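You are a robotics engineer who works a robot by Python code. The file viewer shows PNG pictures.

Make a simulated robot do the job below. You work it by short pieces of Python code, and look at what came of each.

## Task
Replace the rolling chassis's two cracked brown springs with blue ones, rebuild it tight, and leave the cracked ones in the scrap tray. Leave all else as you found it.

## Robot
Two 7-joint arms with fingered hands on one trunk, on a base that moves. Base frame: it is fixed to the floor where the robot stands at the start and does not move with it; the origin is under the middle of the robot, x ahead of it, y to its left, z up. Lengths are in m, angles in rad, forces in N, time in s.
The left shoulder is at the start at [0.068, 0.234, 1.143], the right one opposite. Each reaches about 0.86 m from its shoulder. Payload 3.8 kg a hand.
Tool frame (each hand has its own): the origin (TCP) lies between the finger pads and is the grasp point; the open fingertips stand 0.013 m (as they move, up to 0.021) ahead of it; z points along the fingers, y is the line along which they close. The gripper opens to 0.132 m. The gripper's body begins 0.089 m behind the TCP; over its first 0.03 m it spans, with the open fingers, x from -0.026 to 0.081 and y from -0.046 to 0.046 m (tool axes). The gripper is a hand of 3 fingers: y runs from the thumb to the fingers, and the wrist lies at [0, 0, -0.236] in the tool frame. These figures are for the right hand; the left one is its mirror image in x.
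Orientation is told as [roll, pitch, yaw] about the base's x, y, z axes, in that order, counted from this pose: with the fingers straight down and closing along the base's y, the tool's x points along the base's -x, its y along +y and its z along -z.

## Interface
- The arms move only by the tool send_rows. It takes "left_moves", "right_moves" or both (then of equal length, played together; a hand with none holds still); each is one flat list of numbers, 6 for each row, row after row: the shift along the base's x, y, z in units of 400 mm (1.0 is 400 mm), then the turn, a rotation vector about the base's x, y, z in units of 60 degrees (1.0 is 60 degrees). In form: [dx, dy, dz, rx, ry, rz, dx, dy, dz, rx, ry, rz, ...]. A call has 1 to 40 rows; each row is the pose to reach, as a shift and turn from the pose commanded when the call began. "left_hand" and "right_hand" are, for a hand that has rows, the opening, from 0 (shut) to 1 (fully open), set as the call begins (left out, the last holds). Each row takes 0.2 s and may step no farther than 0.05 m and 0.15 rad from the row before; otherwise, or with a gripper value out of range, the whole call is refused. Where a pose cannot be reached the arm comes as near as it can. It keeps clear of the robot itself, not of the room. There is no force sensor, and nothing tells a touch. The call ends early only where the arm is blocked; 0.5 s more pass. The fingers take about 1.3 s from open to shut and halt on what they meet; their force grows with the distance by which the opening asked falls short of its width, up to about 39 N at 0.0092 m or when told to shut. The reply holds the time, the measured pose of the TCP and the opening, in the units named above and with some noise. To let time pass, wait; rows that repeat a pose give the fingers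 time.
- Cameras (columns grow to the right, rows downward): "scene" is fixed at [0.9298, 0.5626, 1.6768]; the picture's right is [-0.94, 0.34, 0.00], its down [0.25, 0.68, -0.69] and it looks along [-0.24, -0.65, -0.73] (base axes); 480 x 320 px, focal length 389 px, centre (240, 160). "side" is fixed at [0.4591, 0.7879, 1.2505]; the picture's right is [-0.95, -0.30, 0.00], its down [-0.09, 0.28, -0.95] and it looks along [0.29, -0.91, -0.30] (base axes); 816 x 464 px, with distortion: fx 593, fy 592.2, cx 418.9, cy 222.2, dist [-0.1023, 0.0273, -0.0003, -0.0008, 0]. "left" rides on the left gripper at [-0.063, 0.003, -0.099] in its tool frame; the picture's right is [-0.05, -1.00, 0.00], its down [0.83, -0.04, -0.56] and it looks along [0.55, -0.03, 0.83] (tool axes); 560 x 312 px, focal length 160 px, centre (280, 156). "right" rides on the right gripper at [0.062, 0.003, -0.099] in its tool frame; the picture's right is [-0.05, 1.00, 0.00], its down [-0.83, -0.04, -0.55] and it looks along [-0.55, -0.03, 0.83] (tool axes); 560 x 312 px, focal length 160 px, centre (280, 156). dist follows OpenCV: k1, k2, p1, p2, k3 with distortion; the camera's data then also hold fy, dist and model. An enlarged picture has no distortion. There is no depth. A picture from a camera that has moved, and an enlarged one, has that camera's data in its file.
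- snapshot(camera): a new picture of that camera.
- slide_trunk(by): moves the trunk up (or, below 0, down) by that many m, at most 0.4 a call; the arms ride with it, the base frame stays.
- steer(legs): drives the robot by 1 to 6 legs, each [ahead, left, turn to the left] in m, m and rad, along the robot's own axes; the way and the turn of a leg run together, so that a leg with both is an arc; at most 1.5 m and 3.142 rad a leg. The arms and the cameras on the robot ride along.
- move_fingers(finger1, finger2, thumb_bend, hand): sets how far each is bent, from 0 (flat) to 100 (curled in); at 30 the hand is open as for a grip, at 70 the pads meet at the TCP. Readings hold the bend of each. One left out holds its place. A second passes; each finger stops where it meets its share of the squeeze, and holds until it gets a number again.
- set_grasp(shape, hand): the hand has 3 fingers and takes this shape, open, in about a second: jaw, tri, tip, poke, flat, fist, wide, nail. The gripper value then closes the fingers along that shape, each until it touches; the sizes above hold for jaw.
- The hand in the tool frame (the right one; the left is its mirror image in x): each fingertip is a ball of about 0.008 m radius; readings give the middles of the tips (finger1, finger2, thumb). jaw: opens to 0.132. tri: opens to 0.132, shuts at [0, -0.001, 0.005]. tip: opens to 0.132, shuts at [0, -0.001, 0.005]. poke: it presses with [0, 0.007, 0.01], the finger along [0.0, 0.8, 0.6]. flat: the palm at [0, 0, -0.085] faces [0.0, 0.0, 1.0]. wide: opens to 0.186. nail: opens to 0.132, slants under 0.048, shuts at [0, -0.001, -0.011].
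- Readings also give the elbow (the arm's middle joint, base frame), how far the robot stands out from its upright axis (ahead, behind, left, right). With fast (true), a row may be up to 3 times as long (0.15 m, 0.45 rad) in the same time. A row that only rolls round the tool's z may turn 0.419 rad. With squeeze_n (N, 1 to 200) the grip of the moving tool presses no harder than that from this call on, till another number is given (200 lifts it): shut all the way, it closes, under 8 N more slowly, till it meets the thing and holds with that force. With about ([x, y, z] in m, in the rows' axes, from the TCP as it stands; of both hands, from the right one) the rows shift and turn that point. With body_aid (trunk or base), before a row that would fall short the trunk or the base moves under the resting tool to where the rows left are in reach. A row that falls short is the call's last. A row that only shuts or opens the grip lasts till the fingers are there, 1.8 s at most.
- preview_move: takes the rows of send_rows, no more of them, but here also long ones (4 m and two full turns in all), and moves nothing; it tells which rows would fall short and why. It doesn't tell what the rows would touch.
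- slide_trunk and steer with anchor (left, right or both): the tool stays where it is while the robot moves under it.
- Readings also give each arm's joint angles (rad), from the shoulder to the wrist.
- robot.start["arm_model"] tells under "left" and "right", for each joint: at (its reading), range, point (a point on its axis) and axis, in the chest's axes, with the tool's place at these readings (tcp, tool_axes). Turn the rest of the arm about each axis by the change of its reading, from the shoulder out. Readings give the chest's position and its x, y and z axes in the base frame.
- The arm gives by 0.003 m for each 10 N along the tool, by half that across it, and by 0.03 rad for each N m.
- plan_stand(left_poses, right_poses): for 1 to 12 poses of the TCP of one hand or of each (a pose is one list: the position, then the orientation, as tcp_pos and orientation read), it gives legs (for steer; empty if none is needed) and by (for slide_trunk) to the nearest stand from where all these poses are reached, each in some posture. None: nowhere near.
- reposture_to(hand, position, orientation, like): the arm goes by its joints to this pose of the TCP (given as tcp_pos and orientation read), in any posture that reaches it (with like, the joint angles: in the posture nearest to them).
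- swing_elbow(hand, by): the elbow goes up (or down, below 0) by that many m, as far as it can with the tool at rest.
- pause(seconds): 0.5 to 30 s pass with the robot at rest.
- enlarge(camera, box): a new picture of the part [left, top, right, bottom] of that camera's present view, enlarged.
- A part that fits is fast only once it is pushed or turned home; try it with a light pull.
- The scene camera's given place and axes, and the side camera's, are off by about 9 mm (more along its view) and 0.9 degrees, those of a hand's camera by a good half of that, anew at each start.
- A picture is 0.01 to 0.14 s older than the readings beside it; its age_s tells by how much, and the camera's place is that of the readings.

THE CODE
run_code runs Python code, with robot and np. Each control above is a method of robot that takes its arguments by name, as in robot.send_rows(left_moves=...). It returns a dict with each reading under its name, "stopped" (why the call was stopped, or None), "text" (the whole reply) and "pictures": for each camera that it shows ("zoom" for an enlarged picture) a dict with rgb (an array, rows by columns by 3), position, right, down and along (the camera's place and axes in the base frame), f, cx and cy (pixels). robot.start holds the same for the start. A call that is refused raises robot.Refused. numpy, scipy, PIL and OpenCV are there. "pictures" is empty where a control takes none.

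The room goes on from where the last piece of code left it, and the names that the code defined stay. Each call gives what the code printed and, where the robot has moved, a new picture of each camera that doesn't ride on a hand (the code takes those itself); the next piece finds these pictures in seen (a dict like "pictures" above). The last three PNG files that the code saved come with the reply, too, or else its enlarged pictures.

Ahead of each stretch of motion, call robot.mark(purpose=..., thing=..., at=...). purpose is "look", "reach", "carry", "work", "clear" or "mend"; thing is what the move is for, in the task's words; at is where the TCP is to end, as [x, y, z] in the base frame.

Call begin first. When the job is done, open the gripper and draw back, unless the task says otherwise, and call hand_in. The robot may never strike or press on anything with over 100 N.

Request:
begin()

```text
The code runs in /workdir/runs/start0.
time: 0.0
left_tcp_pos: [0.5052, 0.0441, 1.0982]
left_orientation: [-0.001, -0.001, 0.002]
left_gripper_width: 0.1322
left_shape: jaw
left_bend: [30.0, 30.0, 30.0]
left_fingertips: [[-0.0125, 0.0739, 0.0048], [0.0111, 0.074, 0.005], [0.0002, -0.0745, 0.0044]]
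left_joint angles: [2.126, 0.75, -1.136, 1.396, -1.319, 1.861, -0.391]
left_elbow: [0.3716, 0.2948, 1.2434]
right_tcp_pos: [0.3164, -0.3038, 1.1152]
right_orientation: [0.0, -0.002, -0.003]
right_gripper_width: 0.1317
right_shape: jaw
right_bend: [30.0, 30.0, 30.0]
right_fingertips: [[0.0124, 0.0741, 0.0054], [-0.0124, 0.0737, 0.0056], [0.0, -0.0754, 0.0043]]
right_joint angles: [0.265, 2.101, 0.648, 2.1, -0.859, 1.71, 2.428]
right_elbow: [0.1068, -0.511, 1.2878]
trunk travel left (down, up): [-0.425, 0.057]
robot x, y, heading: [-0.0028, -0.0019, 0.001]
stands out: [0.593, 0.28, 0.364, 0.589]
chest position: [0.0237, 0.0003, 1.1285]
chest axes: [[0.9395, 0.0, -0.3425], [0.0, 1.0, 0.0], [0.3425, 0.0, 0.9395]]
at 0 s; pictures: scene, side
```

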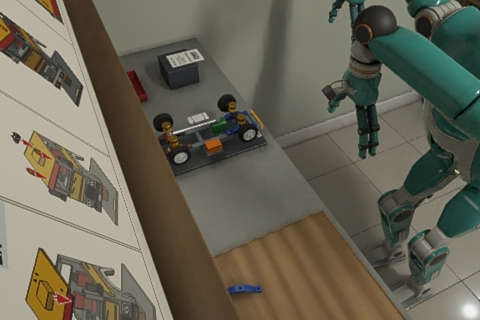

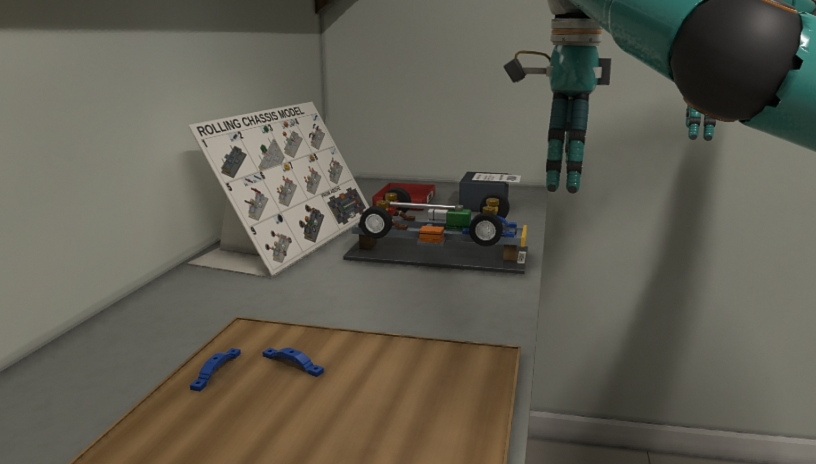

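```python
from PIL import Image
import os
print(os.getcwd())
def save(p,name):
    Image.fromarray(np.asarray(p['rgb']).astype(np.uint8)).save(name)
r=robot.enlarge(camera='side',box=[180,90,400,290]); save(r['pictures']['zoom'],'a.png'); print(r['text'])
r=robot.enlarge(camera='side',box=[335,160,545,285]); save(r['pictures']['zoom'],'b.png')
r=robot.enlarge(camera='scene',box=[140,80,280,185]); save(r['pictures']['zoom'],'c.png')
print({k:(v if k!='rgb' else v.shape) for k,v in r['pictures']['zoom'].items()})
print(robot.start.keys())
print(robot.start['arm_model'])
```

```text
/workdir/runs/start0
2.25 times; it has an f, cx and cy of its own
{'position': array([0.9298, 0.5626, 1.6768]), 'right': array([-0.9388,  0.3444,  0.    ]), 'down': array([ 0.25  ,  0.6816, -0.6877]), 'along': array([-0.2368, -0.6457, -0.726 ]), 'f': 1186.0, 'cx': 331.4, 'cy': 243.8, 'age_s': 0.038, 'rgb': (320, 480, 3)}
dict_keys(['stopped', 'text', 'time', 'left_tcp_pos', 'left_orientation', 'left_gripper_width', 'left_shape', 'left_bend', 'left_fingertips', 'left_joint angles', 'left_elbow', 'right_tcp_pos', 'right_orientation', 'right_gripper_width', 'right_shape', 'right_bend', 'right_fingertips', 'right_joint angles', 'right_elbow', 'trunk travel left (down, up)', 'robot x, y, heading', 'stands out', 'chest position', 'chest axes', 'pictures', 'arm_model'])
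{'left': {'at': [2.12546, 0.74997, -1.13708, 1.39591, -1.31964, 1.86122, -0.39043], 'range': [[-1.15192, 2.96706], [-0.40143, 2.56563], [-2.56563, 2.56563], [0.03491, 2.51327], [-2.86234, 2.86234], [-2.00713, 2.00713], [-3.00197, 3.00197]], 'point': [[0.02, 0.1739, 0.0], [0.0373, 0.2337, 0.0297], [0.1114, 0.2603, 0.086], [0.2875, 0.2944, 0.2261], [0.3326, 0.223, 0.2791], [0.3823, 0.0439, 0.359], [0.4012, 0.0438, 0.3074]], 'axis': [[0.0, -0.9553, -0.2955], [-0.5266, -0.2512, 0.8121], [-0.7655, -0.2753, -0.5815], [0.6332, -0.1621, -0.7568], [-0.2455, 0.8853, -0.395], [0.8683, 0.382, 0.3164], [-0.3426, 0.0006, 0.9395]], 'slides': [False, False, False, False, False, False, False], 'tcp': [0.4633, 0.0437, 0.137], 'tool_axes': [[-0.9395, -0.0015, -0.3426], [-0.0012, 1.0, -0.0011], [0.3426, -0.0006, -0.9395]]}, 'right': {'at': [0.26546, 2.10103, 0.64787, 2.09981, -0.85853, 1.71042, 2.42845], 'range': [[-1.15192, 2.96706], [-0.40143, 2.56563], [-2.56563, 2.56563], [0.03491, 2.51327], [-2.86234, 2.86234], [-2.00713, 2.00713], [-3.00197, 3.00197]], 'point': [[0.02, -0.1739, 0.0], [0.0254, -0.2427, 0.0007], [0.0196, -0.3264, 0.0489], [0.0243, -0.5109, 0.182], [0.0854, -0.4564, 0.2389], [0.199, -0.305, 0.3104], [0.2179, -0.305, 0.2588]], 'axis': [[0.0, -0.9553, 0.2955], [-0.965, -0.0776, -0.2507], [-0.0599, -0.8651, 0.4981], [-0.786, 0.3484, 0.5107], [0.5614, 0.7481, 0.3537], [-0.7096, 0.6551, -0.2594], [0.3435, 0.0001, -0.9392]], 'slides': [False, False, False, False, False, False, False], 'tcp': [0.2802, -0.305, 0.0885], 'tool_axes': [[-0.9392, 0.0013, -0.3435], [0.0012, 1.0, 0.0006], [0.3435, 0.0001, -0.9392]]}}
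at 0 s; pictures: a.png, b.png, c.png
```

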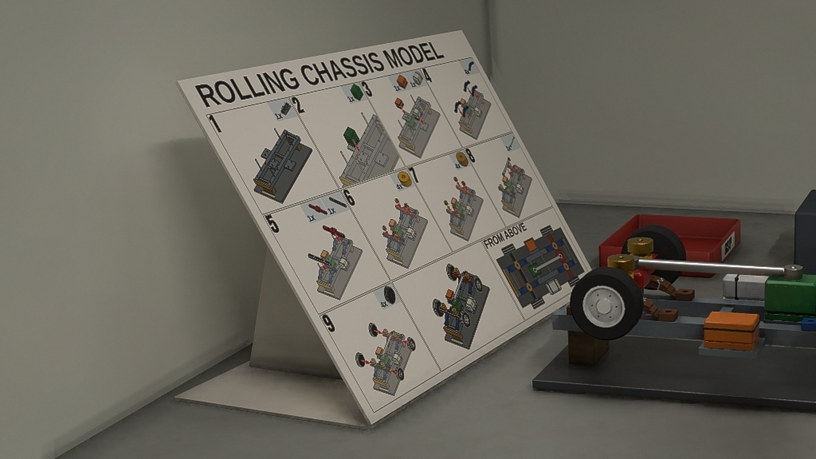

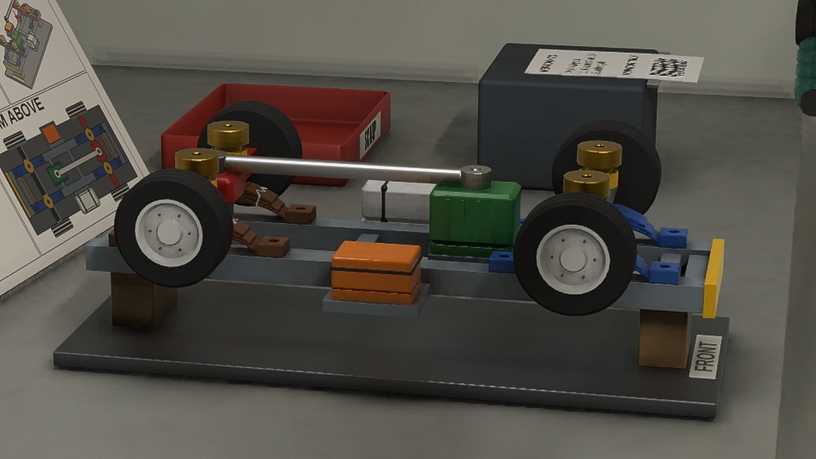

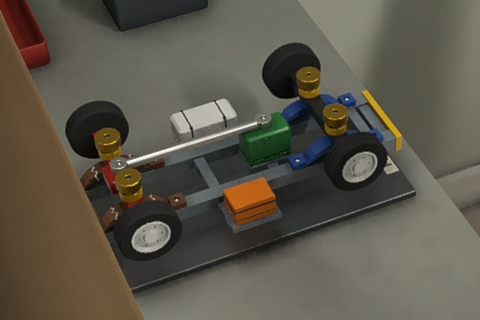

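```python
def zoom(cam,box,name=None):
    r=robot.enlarge(camera=cam,box=box); p=r['pictures']['zoom']
    if name: save(p,name)
    return p
zoom('side',[210,120,290,175],'a.png');zoom('side',[265,110,345,165],'b.png');zoom('side',[235,165,315,230],'c.png')
```

```text
at 0 s; pictures: a.png, b.png, c.png
```

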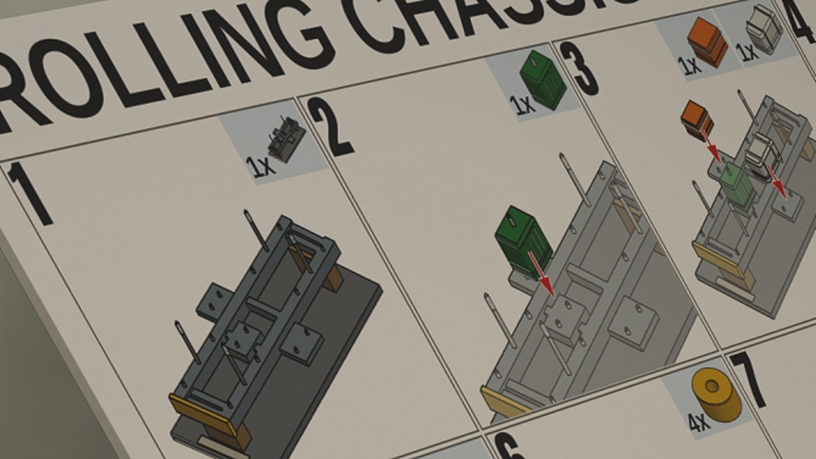

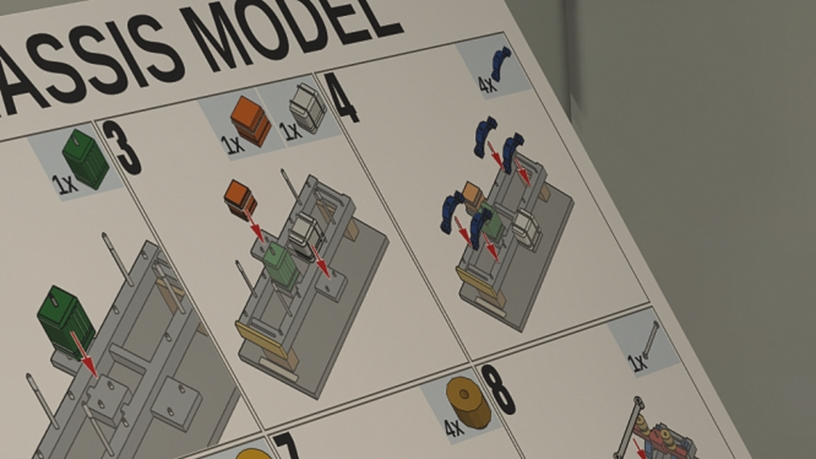

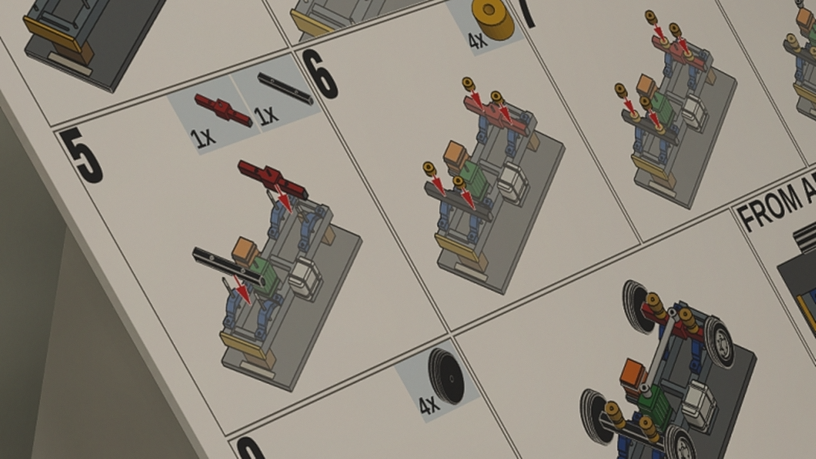

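```python
zoom('side',[280,145,360,205],'a.png');zoom('side',[255,200,345,272],'b.png');zoom('side',[305,175,385,235],'c.png')
```

```text
at 0 s; pictures: a.png, b.png, c.png
```

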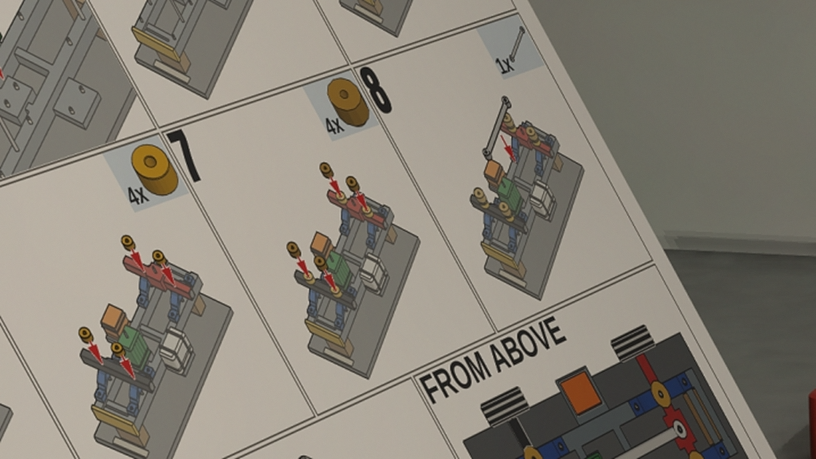

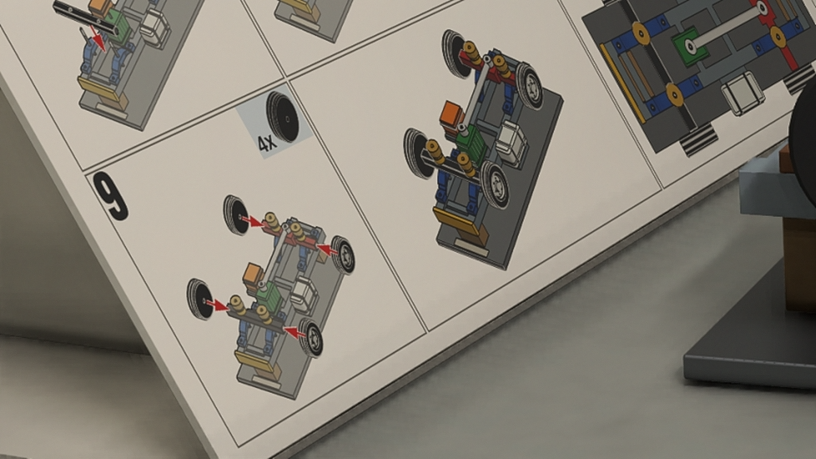

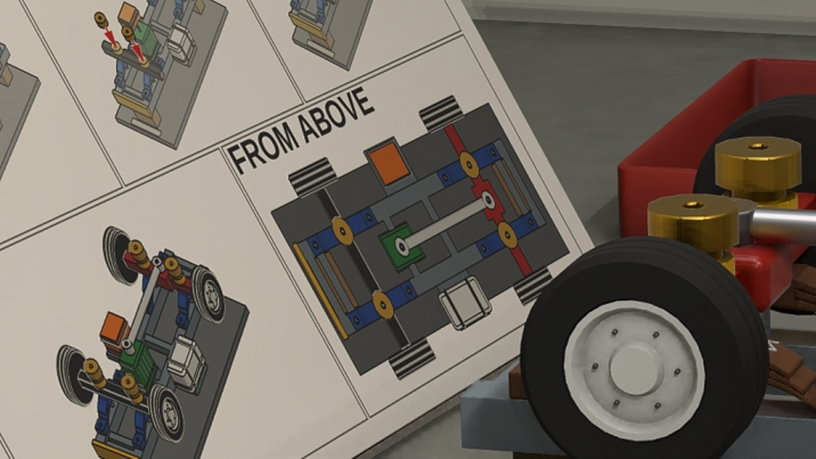

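```python
zoom('side',[350,178,450,250],'a.png');zoom('side',[180,330,340,400],'b.png');zoom('scene',[145,105,215,175],'c.png')
```

```text
at 0 s; pictures: a.png, b.png, c.png
```

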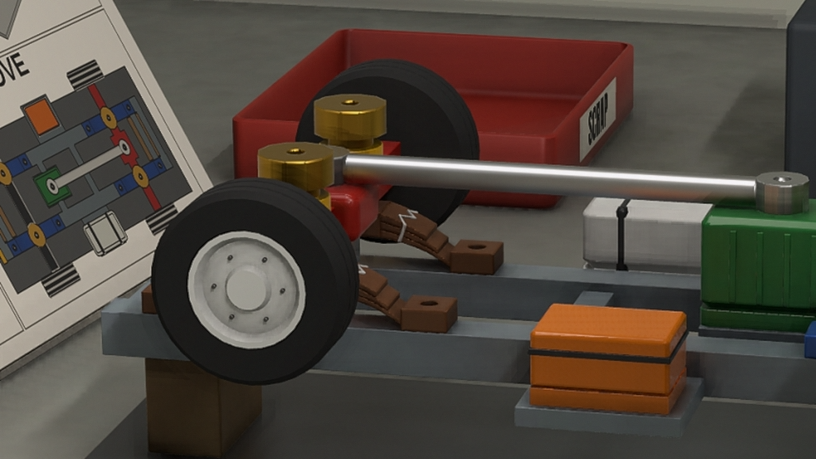

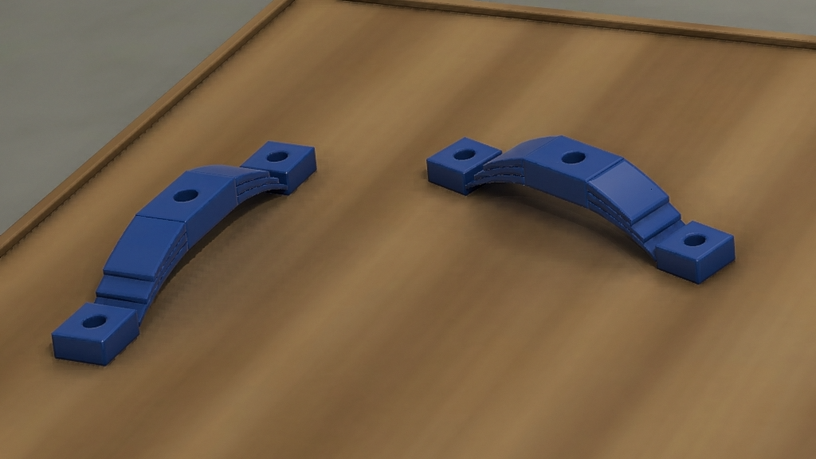

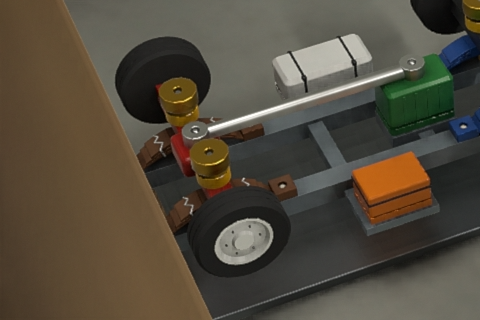

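```python
import cv2
np.set_printoptions(precision=4,suppress=True,linewidth=160)
def ray(p,uv):
    u,v=uv
    if p.get('dist') is not None and 'fy' in p:
        K=np.array([[p['f'],0,p['cx']],[0,p['fy'],p['cy']],[0,0,1]])
        x,y=cv2.undistortPoints(np.array([[[u,v]]],float),K,np.array(p['dist'],float))[0,0]
    else:
        x=(u-p['cx'])/p['f']; y=(v-p['cy'])/p.get('fy',p['f'])
    d=np.array(p['along'])+x*np.array(p['right'])+y*np.array(p['down'])
    return np.array(p['position'],float),d/np.linalg.norm(d)
def tri(*obs):
    A=np.zeros((3,3));b=np.zeros(3);rs=[]
    for p,uv in obs:
        o,d=ray(p,uv);M=np.eye(3)-np.outer(d,d);A+=M;b+=M@o;rs.append((o,M))
    X=np.linalg.solve(A,b)
    return X,[round(float(np.linalg.norm(M@(X-o))),4) for o,M in rs]
def onz(p,uv,z):
    o,d=ray(p,uv);return o+d*(z-o[2])/d[2]
def proj(p,X):
    X=np.asarray(X,float)-p['position']
    z=X@p['along']; x=X@p['right']/z; y=X@p['down']/z
    if p.get('dist') is not None and 'fy' in p:
        k1,k2,p1,p2,k3=p['dist'];r2=x*x+y*y;k=1+k1*r2+k2*r2**2+k3*r2**3
        x,y=x*k+2*p1*x*y+p2*(r2+2*x*x),y*k+p1*(r2+2*y*y)+2*p2*x*y
    return np.array([p['cx']+p['f']*x,p['cy']+p.get('fy',p['f'])*y]).T
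L0=robot.snapshot(camera='left')['pictures']['left'];R0=robot.snapshot(camera='right')['pictures']['right']
save(L0,'a.png');save(R0,'b.png')
print({k:v for k,v in L0.items() if k!='rgb'})
print({k:v for k,v in robot.start['pictures']['side'].items() if k!='rgb'})
S1=zoom('side',[335,160,545,285]);C1=zoom('scene',[140,80,280,185])
for n,a,b in [('capRL',(197,153),(128,177)),('capRR',(228,125),(107,136)),('capFL',(586,174),(335,111)),('capFR',(599,145),(308,74)),('shaftF',(476,169),(264,119))]:
    print(n,tri((S1,a),(C1,b)))
```

```text
{'position': array([0.5659, 0.0466, 1.1961]), 'right': array([ 0.0541, -0.9986,  0.0002]), 'down': array([-0.83  , -0.0449,  0.5559]), 'along': array([-0.5551, -0.0303, -0.8312]), 'f': 160.3, 'cx': 280.0, 'cy': 156.0, 'age_s': 0.035}
{'position': array([0.4591, 0.7879, 1.2505]), 'right': array([-0.9525, -0.3045,  0.    ]), 'down': array([-0.0904,  0.2829, -0.9549]), 'along': array([ 0.2908, -0.9095, -0.297 ]), 'f': 593.0, 'cx': 418.9, 'cy': 222.2, 'fy': 592.2, 'dist': array([-0.1023,  0.0273, -0.0003, -0.0008,  0.    ]), 'model': 'radial', 'age_s': 0.021}
capRL (array([ 0.8412, -0.201 ,  0.965 ]), [0.0058, 0.0058])
capRR (array([ 0.8465, -0.2604,  0.9646]), [0.0059, 0.0059])
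capFL (array([ 0.6441, -0.2182,  0.9674]), [0.0071, 0.0071])
capFR (array([ 0.6492, -0.2788,  0.9662]), [0.0073, 0.0073])
shaftF (array([ 0.7051, -0.2408,  0.9582]), [0.0065, 0.0065])
at 0 s; pictures: a.png, b.png
```

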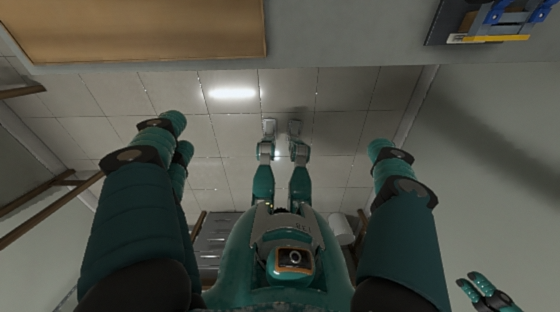

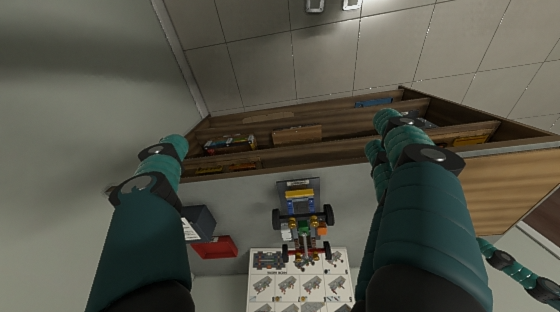

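```python
R1=zoom('right',[255,175,355,275],'a.png')
R2=zoom('right',[240,240,380,312],'b.png')
R3=zoom('right',[160,185,280,275],'c.png')
print({k:v for k,v in R1.items() if k!='rgb'})
```

```text
{'position': array([ 0.2541, -0.3017,  1.2159]), 'right': array([0.0528, 0.9986, 0.0009]), 'down': array([ 0.8303, -0.0443,  0.5555]), 'along': array([ 0.5547, -0.0286, -0.8315]), 'f': 500.3, 'cx': 202.0, 'cy': -59.3, 'age_s': 0.025}
at 0 s; pictures: a.png, b.png, c.png
```

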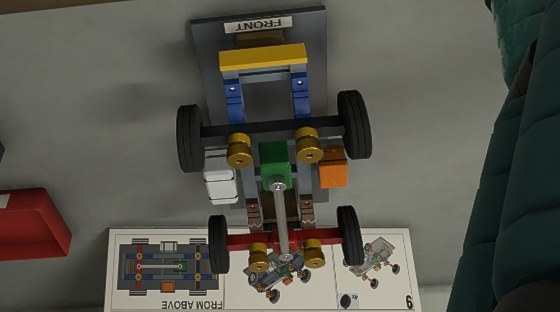

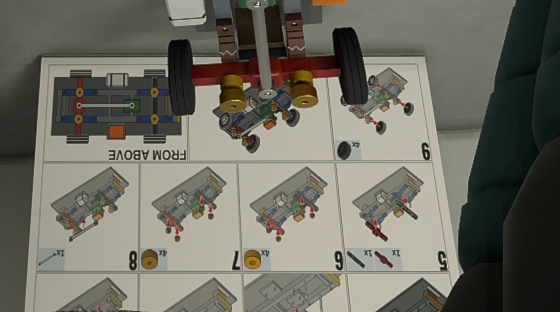

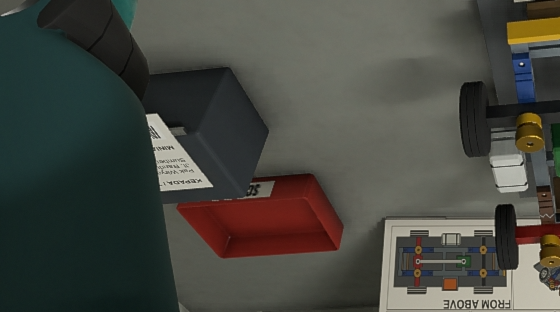

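```python
for n,a,b,c in [('capRL',(197,153),(128,177),(314,259)),('capRR',(228,125),(107,136),(259,262)),('capFL',(586,174),(335,111),(310,155)),('capFR',(599,145),(308,74),(239,160)),('shaftF',(476,169),(264,119),(278,187))]:
    print(n,tri((S1,a),(C1,b),(R1,c)),tri((S1,a),(R1,c)),tri((C1,b),(R1,c)))
SS=robot.start['pictures']['side'];CC=robot.start['pictures']['scene']
def big(p,name,s=2):
    Image.fromarray(np.asarray(p['rgb']).astype(np.uint8)).resize((p['rgb'].shape[1]*s,p['rgb'].shape[0]*s),Image.LANCZOS).save(name)
big(CC,'a.png',3);big(SS,'b.png',2)
S2=zoom('side',[200,0,420,125],'c.png')
```

```text
capRL (array([ 0.8425, -0.2101,  0.9599]), [0.0069, 0.0065, 0.0021]) (array([ 0.8499, -0.2111,  0.957 ]), [0.0011, 0.0011]) (array([ 0.8364, -0.2124,  0.9611]), [0.0008, 0.0008])
capRR (array([ 0.8475, -0.2694,  0.9597]), [0.007, 0.0064, 0.002]) (array([ 0.8549, -0.2707,  0.9565]), [0.0012, 0.0012]) (array([ 0.8415, -0.2712,  0.961 ]), [0.0001, 0.0001])
capFL (array([ 0.6442, -0.2277,  0.9634]), [0.0077, 0.008, 0.003]) (array([ 0.6517, -0.2291,  0.9594]), [0.0004, 0.0004]) (array([ 0.6376, -0.2297,  0.9667]), [0.0027, 0.0027])
capFR (array([ 0.6492, -0.2881,  0.9627]), [0.008, 0.0079, 0.0028]) (array([ 0.6571, -0.2903,  0.9583]), [0.0006, 0.0006]) (array([ 0.6426, -0.2894,  0.9665]), [0.0021, 0.0021])
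shaftF (array([ 0.7059, -0.2513,  0.9542]), [0.0074, 0.0077, 0.0038]) (array([ 0.7138, -0.2536,  0.9507]), [0.001, 0.001]) (array([ 0.6996, -0.253 ,  0.9573]), [0.0032, 0.0032])
at 0 s; pictures: a.png, b.png, c.png
```

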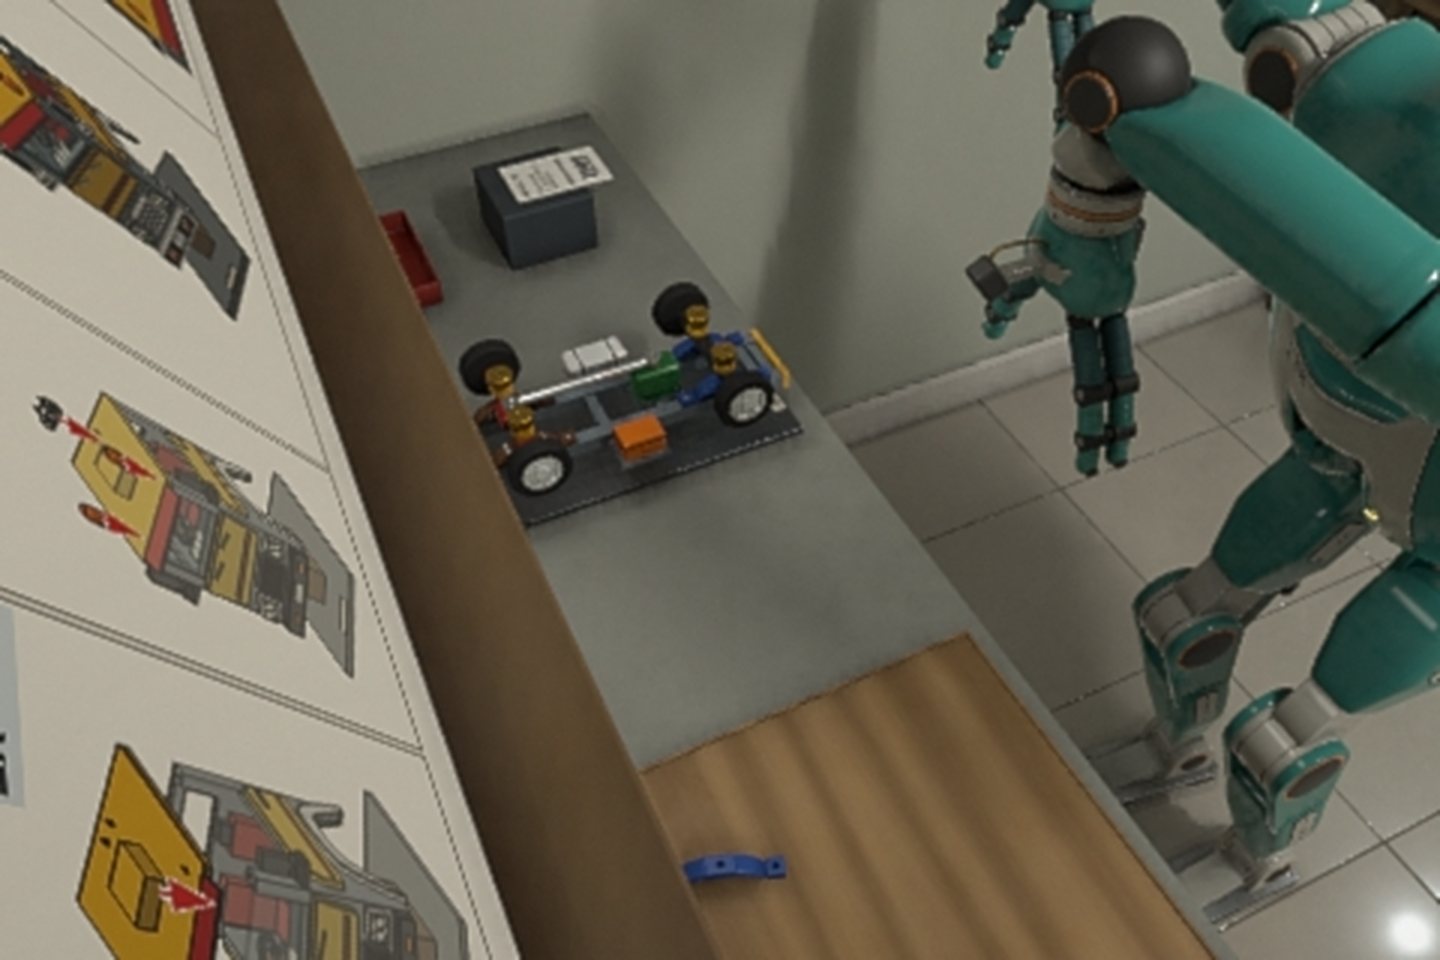

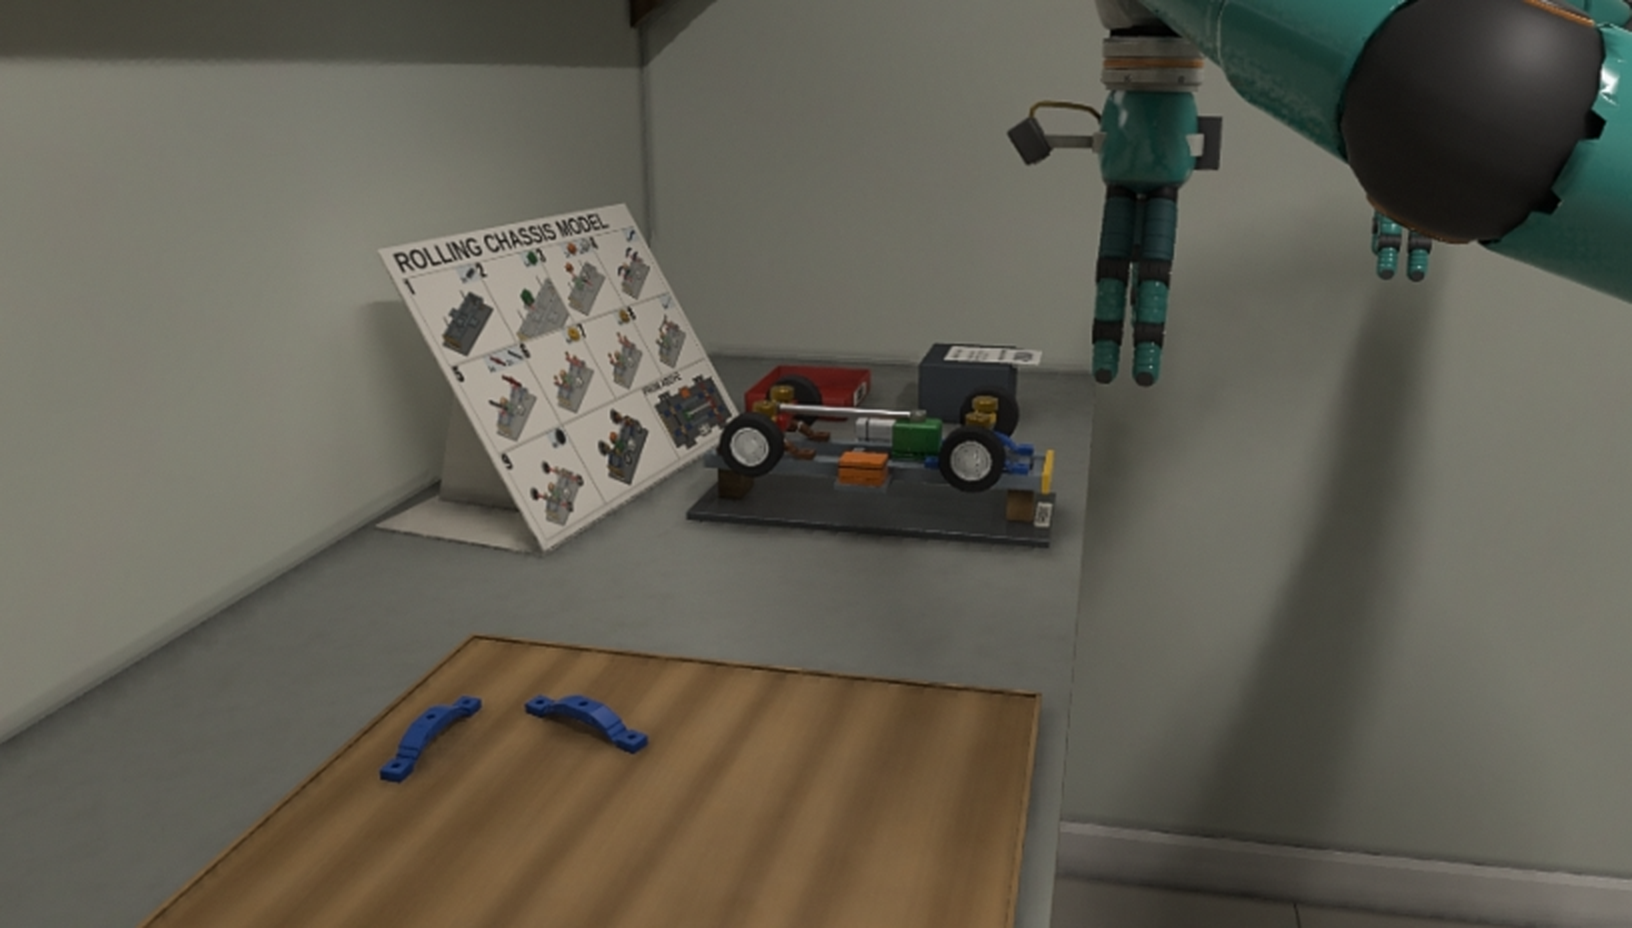

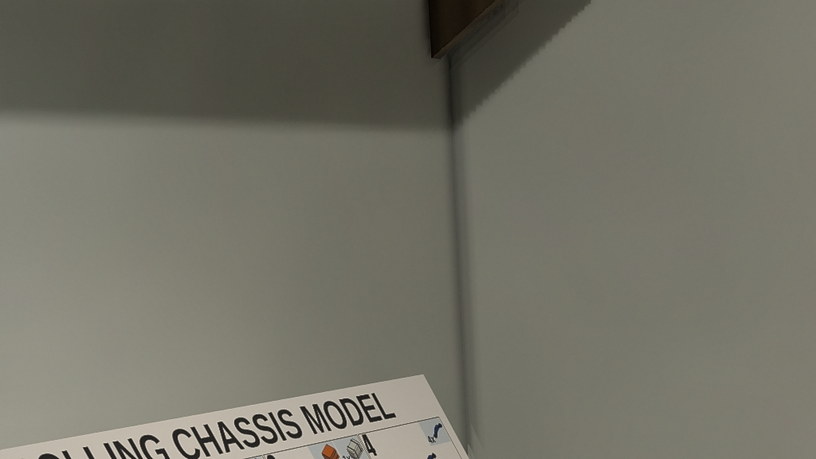

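```python
for n,a,b in [('plateFL',(1049/2,545/2),(802/3,430/3)),('boardcorner',(1040/2,694/2),(968/3,633/3)),('spr_mid',(584/2,703/2),(721/3,864/3)),('spr_end',(636/2,735/2),(776/3,865/3)),('trayFL',(870/2,368/2),(403/3,212/3))]:
    print(n,tri((SS,a),(CC,b)))
print(tri((SS,(1049/2,545/2)),(R1,(326,7))))
for z in (0.86,0.87):
  print(z)
  for n,a in [('sheetFL',(543,552)),('sheetBL',(378,526)),('plateRL',(688,518)),('boardBL',(472,636)),('boardFR',(1040,694)),('edge1',(1052,920)),('edge2',(1095,380)),('wall',(0,742)),('spr2a',(397,766)),('spr2b',(468,701)),('spr1a',(540,700)),('spr1b',(636,735))]:
    print(n,onz(SS,(a[0]/2,a[1]/2),z))
  for n,a in [('tray1',(177,205)),('tray2',(313,174)),('tray3',(344,249)),('tray4',(219,258))]:
    print(n,onz(R3,a,z+0.03))
  print('sheet',onz(R2,(42,57),z),onz(R2,(440,57),z))
for z in (1.4,1.45,1.5):
  print(onz(CC,(280/3,0),z),onz(CC,(715/3,319),z),onz(CC,(215/3,30/3),z),onz(CC,(520/3,319),z))
o,d=ray(SS,(318,14));print([o+d*t for t in (1.6,1.8,2.0)])
print(onz(CC,(588/3,113/3),0.865),onz(CC,(358/3,168/3),0.865))
```

```text
plateFL (array([ 0.5708, -0.1913,  0.8621]), [0.0077, 0.0077])
boardcorner (array([0.5374, 0.0897, 0.8692]), [0.007, 0.007])
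spr_mid (array([0.8035, 0.2151, 0.8823]), [0.0047, 0.0047])
spr_end (array([0.7643, 0.2242, 0.8719]), [0.004, 0.004])
trayFL (array([ 0.879 , -0.6782,  0.8855]), [0.0052, 0.0052])
(array([ 0.5779, -0.1997,  0.8532]), [0.0005, 0.0005])
0.86
sheetFL [ 0.9883 -0.0324  0.86  ]
sheetBL [ 1.1667 -0.0384  0.86  ]
plateRL [ 0.9035 -0.147   0.86  ]
boardBL [0.9528 0.1263 0.86  ]
boardFR [0.5434 0.0834 0.86  ]
edge1 [0.5034 0.3059 0.86  ]
edge2 [ 0.5995 -0.7934  0.86  ]
wall [1.1518 0.3567 0.86  ]
spr2a [0.8949 0.2906 0.86  ]
spr2b [0.8998 0.2093 0.86  ]
spr1a [0.8553 0.1925 0.86  ]
spr1b [0.7753 0.2116 0.86  ]
tray1 [ 0.8615 -0.6802  0.89  ]
tray2 [ 0.8084 -0.515   0.89  ]
tray3 [ 0.9723 -0.5146  0.89  ]
tray4 [ 0.9867 -0.6736  0.89  ]
sheet [ 0.9649 -0.467   0.86  ] [ 0.9884 -0.036   0.86  ]
0.87
sheetFL [ 0.9747 -0.0114  0.87  ]
sheetBL [ 1.1486 -0.0172  0.87  ]
plateRL [ 0.8922 -0.123   0.87  ]
boardBL [0.9402 0.1432 0.87  ]
boardFR [0.5412 0.1015 0.87  ]
edge1 [0.5022 0.3182 0.87  ]
edge2 [ 0.5959 -0.7529  0.87  ]
wall [1.1341 0.3678 0.87  ]
spr2a [0.8838 0.3034 0.87  ]
spr2b [0.8885 0.2241 0.87  ]
spr1a [0.8452 0.2078 0.87  ]
spr1b [0.7672 0.2264 0.87  ]
tray1 [ 0.8428 -0.6686  0.9   ]
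tray2 [ 0.7914 -0.5085  0.9   ]
tray3 [ 0.9503 -0.5081  0.9   ]
tray4 [ 0.9642 -0.6622  0.9   ]
sheet [ 0.9449 -0.4623  0.87  ] [ 0.9678 -0.0435  0.87  ]
[ 0.9387 -0.0968  1.4   ] [0.8939 0.4613 1.4   ] [ 0.9736 -0.0725  1.4   ] [0.937  0.4455 1.4   ]
[0.9371 0.0223 1.45  ] [0.9004 0.4796 1.45  ] [0.9657 0.0422 1.45  ] [0.9357 0.4666 1.45  ]
[0.9355 0.1414 1.5   ] [0.9069 0.4979 1.5   ] [0.9578 0.157  1.5   ] [0.9344 0.4878 1.5   ]
[array([ 1.1842, -0.6369,  1.3156]), array([ 1.2748, -0.815 ,  1.3237]), array([ 1.3654, -0.9931,  1.3318])]
[ 0.5966 -0.8689  0.865 ] [ 0.9111 -0.8369  0.865 ]
at 0 s; pictures: none, as the robot has not moved
```

```python
from scipy.spatial.transform import Rotation as Rot
for i in range(4):
    r=robot.snapshot(camera='right');p=r['pictures']['right'];print(p['position'],p['along'],p['right'])
print(r.keys(),r['text'])
th=0.09
def ps(**k):
    try: print(robot.plan_stand(**k)['text'])
    except Exception as e: print('ERR',e)
ps(left_poses=[[0.845,-0.27,0.92,0,0,th],[0.89,0.25,0.875,0,0,-1.5],[0.81,0.21,0.875,0,0,-0.2]],right_poses=[[0.845,-0.24,0.93,0,0,th+1.57],[0.845,-0.24,1.03,0,0,th+1.57]])
ps(left_poses=[[0.845,-0.27,0.92,0,0,th],[0.89,0.25,0.875,0,0,-1.5],[0.81,0.21,0.875,0,0,-0.2],[0.87,-0.55,0.89,-0.5,-0.3,0]],right_poses=[[0.845,-0.24,0.93,0,0,th+1.57],[0.845,-0.24,1.03,0,0,th+1.57]])
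ps(right_poses=[[0.845,-0.27,0.92,0,0,th],[0.89,0.25,0.875,0,0,1.5],[0.81,0.21,0.875,0,0,-0.2],[0.87,-0.55,0.89,0,0,0]])
ps(right_poses=[[0.845,-0.27,0.92,0,0,th],[0.87,-0.58,0.89,0,0,0]],left_poses=[[0.845,-0.27,0.92,0,0,th],[0.89,0.25,0.875,0,0,-1.5]])
```

```text
[ 0.2541 -0.3017  1.2159] [ 0.5547 -0.0286 -0.8315] [0.0528 0.9986 0.0009]
[ 0.2541 -0.3017  1.2159] [ 0.5547 -0.0286 -0.8315] [0.0528 0.9986 0.0009]
[ 0.2541 -0.3017  1.2159] [ 0.5547 -0.0286 -0.8315] [0.0528 0.9986 0.0009]
[ 0.2541 -0.3017  1.2159] [ 0.5547 -0.0286 -0.8315] [0.0528 0.9986 0.0009]
dict_keys(['stopped', 'text', 'taken', 'pictures']) taken
legs: None
by: None
legs: None
by: None
legs: [[0.3, -0.225, 0.0], [0.0, 0.0, 1.571]]
by: 0.0
legs: [[0.3, -0.225, 0.0]]
by: -0.1
at 0 s; pictures: scene, side
```

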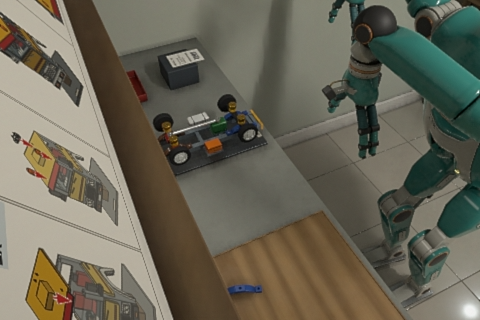

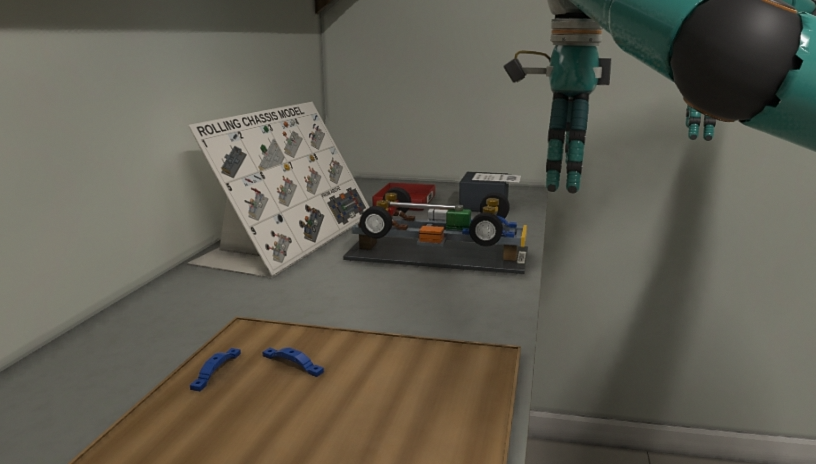

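```python
AM=robot.start['arm_model']
def Rtool(rpy):
    return Rot.from_euler('xyz',rpy).as_matrix()@np.diag([-1.,1.,-1.])
def rpy_of(R):
    return Rot.from_matrix(R@np.diag([-1.,1.,-1.])).as_euler('xyz')
def fk(h,q,chest=None):
    m=AM[h];R=np.eye(3);t=np.zeros(3);pts=[]
    for i in range(7):
        a=np.array(m['axis'][i]);a/=np.linalg.norm(a);p=np.array(m['point'][i])
        pts.append(R@p+t)
        Ri=Rot.from_rotvec(a*(q[i]-m['at'][i])).as_matrix();ti=p-Ri@p
        t=R@ti+t;R=R@Ri
    P=R@np.array(m['tcp'])+t;Rt=R@np.array(m['tool_axes']).T;pts=np.array(pts)
    if chest is not None:
        c,Rc=chest;P=Rc@P+c;Rt=Rc@Rt;pts=pts@Rc.T+c
    return P,Rt,pts
def chest_of(r): return np.array(r['chest position']),np.array(r['chest axes']).T
s=robot.start
for h in ('left','right'):
    P,Rt,pts=fk(h,s[h+'_joint angles'],chest_of(s));print(P,rpy_of(Rt),pts[3],pts[1])
sp=[[0.89,0.25,0.875,0,0,1.57],[0.81,0.21,0.875,0,0,-0.2]]
ps(left_poses=[[0.845,-0.27,0.92,0,0,th]]+sp,right_poses=[[0.845,-0.24,0.93,0,0,th+1.57]])
ps(left_poses=[[0.845,-0.27,0.92,0,0,th]]+sp)
ps(left_poses=[[0.845,-0.27,0.92,0,0,th],[0.845,-0.27,1.0,0,0,th]]+sp)
ps(left_poses=[[0.845,-0.27,0.92,0,0,th],[0.845,-0.27,1.0,0,0,th]],right_poses=[[0.845,-0.24,0.93,0,0,th+1.57],[0.845,-0.24,1.03,0,0,th+1.57]])
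ps(right_poses=[[0.845,-0.24,0.93,0,0,th+1.57],[0.845,-0.24,1.03,0,0,th+1.57]])
ps(left_poses=[[0.87,-0.55,0.90,-0.5,-0.3,0],[0.845,-0.27,0.92,0,0,th]],right_poses=[[0.845,-0.24,0.93,0,0,th+1.57]])
ps(left_poses=[[0.87,-0.55,0.90,-0.5,-0.3,0],[0.845,-0.27,0.92,0,0,th]]+sp)
```

```text
[0.5057 0.0437 1.0991] [-0.0021 -0.0004  0.0002] [0.3712 0.2947 1.2426] [0.0689 0.234  1.1436]
[ 0.3174 -0.3047  1.1156] [ 0.     -0.0013 -0.0009] [ 0.1089 -0.5106  1.2911] [ 0.0478 -0.2424  1.1205]
legs: [[0.3, -0.225, 0.0]]
by: -0.2
legs: [[0.3, -0.225, 0.0], [0.0, 0.0, -0.262]]
by: -0.1
legs: [[0.3, -0.225, 0.0], [0.0, 0.0, -0.262]]
by: 0.0
legs: [[0.3, -0.3, 0.0], [0.0, 0.0, 0.262]]
by: 0.0
legs: [[0.225, 0.0, 0.0], [0.0, 0.0, 0.524]]
by: 0.0
legs: [[0.3, -0.375, 0.0], [0.0, 0.0, 0.262]]
by: 0.0
legs: [[0.3, -0.225, 0.0], [0.0, 0.0, -0.524]]
by: -0.1
at 0 s; pictures: scene, side
```

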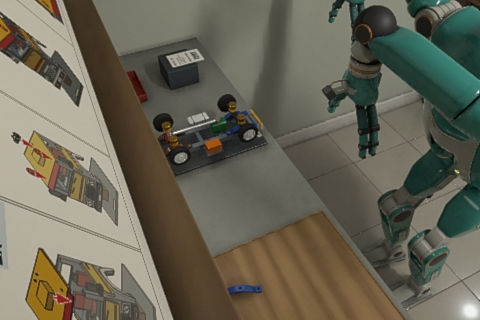

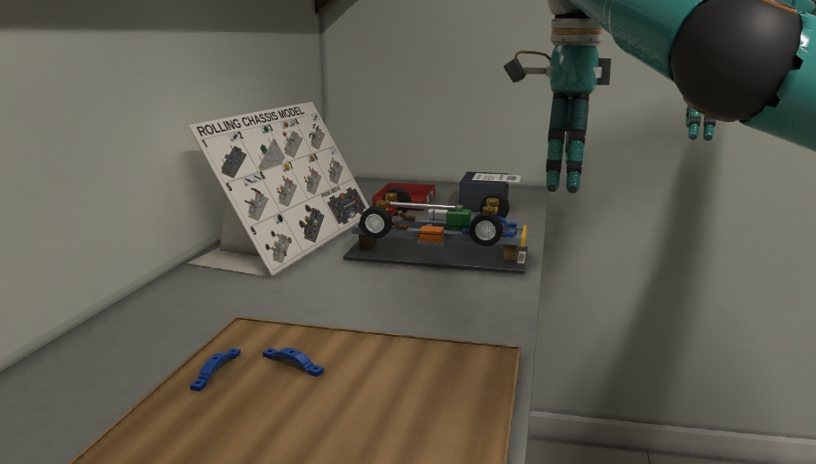

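```python
from scipy.optimize import least_squares
def ik(h,P,R,chest,q0,w=0.002):
    lo,hi=np.array(AM[h]['range']).T
    def f(q):
        p,r,_=fk(h,q,chest)
        return np.r_[p-P,0.3*Rot.from_matrix(r@R.T).as_rotvec(),w*(q-q0)]
    s=least_squares(f,np.clip(q0,lo+0.06,hi-0.06),bounds=(lo+0.05,hi-0.05))
    return s.x,np.linalg.norm(s.fun[:3]),np.linalg.norm(s.fun[3:6])/0.3
def chest_at(x,y,hd,c=chest_of(robot.start)):
    Rz=Rot.from_euler('z',hd).as_matrix();return Rz@c[0]+[x,y,0],Rz@c[1]
def tilt(az,a):  # fingers lean toward azimuth az by angle a
    return Rot.from_rotvec(a*np.array([np.sin(az),-np.cos(az),0])).as_matrix()
qL=np.array(s['left_joint angles']);qR=np.array(s['right_joint angles'])
for st in [(0.30,-0.235,0.0),(0.32,-0.25,0.0),(0.32,-0.23,-0.1)]:
    ch=chest_at(*st);print(st)
    for n,h,P,R in [('sprR','left',[0.85,-0.27,0.92],Rtool([0,0,th])),('sprRup','left',[0.85,-0.27,1.02],Rtool([0,0,th])),('sprRup180','left',[0.85,-0.27,1.02],Rtool([0,0,th+3.14])),('far','left',[0.89,0.26,0.875],Rtool([0,0,1.57])),
        ('tray','left',[0.87,-0.57,0.885],tilt(-0.85,0.7)@Rtool([0,0,2.3])),('tray2','left',[0.87,-0.60,0.885],tilt(-0.85,0.8)@Rtool([0,0,-0.85])),('axle','right',[0.85,-0.24,1.03],Rtool([0,0,th+1.57])),('cap','right',[0.845,-0.21,1.0],Rtool([0,0,th+1.57]))]:
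        q0=(qL if h=='left' else qR).copy()
        best=min([ik(h,np.array(P),R,ch,np.r_[q0[:6],a]) for a in (-1.5,0,1.5)],key=lambda t:t[1]+t[2])
        print('  ',n,best[0].round(2),round(best[1],4),round(best[2],3),fk(h,best[0],ch)[2][3])
print('floor/wall',onz(R0,(152,0),0),onz(R0,(197,116),0.0),onz(R0,(163,0),0),onz(R0,(208,116),0.0))
print('cabinet foot',onz(R0,(212,116),0),onz(R0,(402,87),0))
print('feet',onz(CC,(1207/3,918/3),0.02),onz(R0,(315,12),0.02),onz(R0,(351,9),0.02))
print('wall scene',onz(CC,(845/3,445/3),0),onz(CC,(1265/3,305/3),0))
print('bench edge',onz(R0,(186,180),0.855),onz(R0,(372,162),0.855),onz(L0,(40,74),0.855),onz(L0,(550,59),0.855))
```

```text
(0.3, -0.235, 0.0)
   sprR [ 1.93  0.45 -1.3   1.16 -1.53  1.58 -0.37] 0.0 0.0 [ 0.6926 -0.0157  1.1519]
   sprRup [ 2.11  0.47 -1.28  1.08 -1.4   1.7  -0.4 ] 0.0 0.0 [ 0.6845 -0.0249  1.212 ]
   sprRup180 [ 2.11  0.48 -1.29  1.08 -1.4   1.7   2.73] 0.0 0.0 [ 0.6843 -0.0248  1.213 ]
   far [ 1.58  1.26 -1.29  0.92 -1.44  1.46  0.01] 0.0 0.0 [0.5934 0.2349 1.1399]
   tray [ 1.95 -0.17 -1.37  0.59 -1.86  0.79  2.01] 0.0001 0.0 [ 0.6236 -0.1972  1.103 ]
   tray2 [ 1.96 -0.28 -1.42  0.43 -1.84  0.65 -1.14] 0.0001 0.0 [ 0.6002 -0.2228  1.0958]
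   axle [-0.91  2.52  1.57  1.85 -1.21  1.18  0.98] 0.1376 0.338 [ 0.5595 -0.6652  1.2609]
   cap [-0.96  2.52  1.57  1.91 -1.25  1.1   1.03] 0.1549 0.368 [ 0.5622 -0.6675  1.2522]
(0.32, -0.25, 0.0)
   sprR [ 1.91  0.53 -1.29  1.32 -1.54  1.58 -0.29] 0.0 0.0 [ 0.7128 -0.0043  1.1512]
   sprRup [ 2.05  0.55 -1.21  1.24 -1.44  1.74 -0.32] 0.0 0.0 [ 0.7072 -0.0126  1.2033]
   sprRup180 [ 2.1   0.56 -1.28  1.25 -1.37  1.69  2.82] 0.0 0.0 [ 0.7046 -0.0118  1.2158]
   far [ 1.56  1.34 -1.3   1.01 -1.42  1.44  0.02] 0.0 0.0 [0.5938 0.237  1.146 ]
   tray [ 1.89 -0.05 -1.31  0.88 -2.07  0.88  2.2 ] 0.0 0.0 [ 0.6663 -0.1763  1.0938]
   tray2 [ 1.98 -0.11 -1.53  0.8  -1.99  0.68 -0.81] 0.0001 0.0 [ 0.6543 -0.1989  1.111 ]
   axle [-0.9   2.52  1.57  1.9  -1.19  1.17  1.03] 0.1388 0.34 [ 0.5784 -0.6794  1.264 ]
   cap [-0.95  2.52  1.57  1.96 -1.24  1.09  1.08] 0.157 0.371 [ 0.5813 -0.6817  1.2551]
(0.32, -0.23, -0.1)
   sprR [ 1.88  0.62 -1.28  1.4  -1.54  1.59 -0.2 ] 0.0 0.0 [0.736  0.0064 1.1508]
   sprRup [ 2.03  0.64 -1.2   1.33 -1.43  1.74 -0.23] 0.0 0.0 [ 0.7304 -0.0013  1.2021]
   sprRup180 [ 2.08  0.66 -1.29  1.33 -1.37  1.68  2.9 ] 0.0 0.0 [ 0.7274 -0.0001  1.2166]
   far [ 1.52  1.53 -1.37  1.2  -1.34  1.36  0.11] 0.0 0.0 [0.596  0.2633 1.1661]
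   tray [ 1.86  0.02 -1.3   0.93 -2.13  0.92  2.27] 0.0 0.0 [ 0.686  -0.1696  1.0913]
   tray2 [ 1.97 -0.04 -1.54  0.84 -2.04  0.71 -0.71] 0.0001 0.0 [ 0.6735 -0.1929  1.1132]
   axle [-0.89  2.52  1.57  1.93 -1.19  1.12  0.96] 0.1578 0.379 [ 0.5337 -0.6827  1.2654]
   cap [-0.94  2.52  1.57  1.99 -1.24  1.05  1.01] 0.1757 0.407 [ 0.5364 -0.6852  1.2568]
floor/wall [-0.0076 -0.9951  0.    ] [ 0.6552 -0.9714  0.    ] [-0.0044 -0.9344  0.    ] [ 0.6598 -0.8856  0.    ]
cabinet foot [ 0.6614 -0.8544  0.    ] [0.524  0.5512 0.    ]
feet [0.0296 0.148  0.02  ] [ 0.0926 -0.0956  0.02  ] [0.0906 0.1036 0.02  ]
wall scene [ 0.1101 -0.9332  0.    ] [-0.9885 -1.0178  0.    ]
bench edge [ 0.5664 -0.6009  0.855 ] [ 0.5285 -0.0599  0.855 ] [0.5012 0.5014 0.855 ] [ 0.5771 -0.4458  0.855 ]
at 0 s; pictures: none, as the robot has not moved
```

```python
robot.mark(purpose='reach',thing='rolling chassis',at=[0.825,-0.20,1.098])
r=robot.steer(legs=[[0.32,-0.245,0.0]])
print(r['text']);last=r
L1=robot.snapshot(camera='left')['pictures']['left'];R4=robot.snapshot(camera='right')['pictures']['right']
big(L1,'a.png');big(R4,'b.png')
print({k:v for k,v in L1.items() if k!='rgb'})
```

```text
time: 2.8
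left_tcp_pos: [0.823, -0.1926, 1.0979]
left_orientation: [-0.001, 0.001, 0.009]
left_gripper_width: 0.1322
left_shape: jaw
left_bend: [30.0, 30.0, 30.0]
left_fingertips: [[-0.0125, 0.0739, 0.0048], [0.0111, 0.074, 0.005], [0.0002, -0.0745, 0.0044]]
left_joint angles: [2.126, 0.75, -1.136, 1.396, -1.319, 1.862, -0.391]
left_elbow: [0.6855, 0.0553, 1.2453]
right_tcp_pos: [0.6351, -0.5421, 1.116]
right_orientation: [0.0, -0.003, 0.005]
right_gripper_width: 0.1317
right_shape: jaw
right_bend: [30.0, 30.0, 30.0]
right_fingertips: [[0.0124, 0.0741, 0.0054], [-0.0124, 0.0737, 0.0056], [0.0, -0.0754, 0.0043]]
right_joint angles: [0.265, 2.101, 0.648, 2.1, -0.859, 1.71, 2.428]
right_elbow: [0.4295, -0.7496, 1.2909]
trunk travel left (down, up): [-0.425, 0.057]
robot x, y, heading: [0.3206, -0.2395, 0.012]
stands out: [0.592, 0.28, 0.365, 0.588]
chest position: [0.3394, -0.2382, 1.1285]
chest axes: [[0.9398, 0.0063, -0.3418], [-0.0069, 1.0, -0.0006], [0.3418, 0.0029, 0.9398]]
{'position': array([ 0.8846, -0.1882,  1.1984]), 'right': array([ 0.0599, -0.9982,  0.0007]), 'down': array([-0.8307, -0.0496,  0.5545]), 'along': array([-0.5535, -0.0338, -0.8322]), 'f': 160.3, 'cx': 280.0, 'cy': 156.0, 'age_s': 0.018}
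at 3 s; pictures: scene, side, a.png, b.png
```

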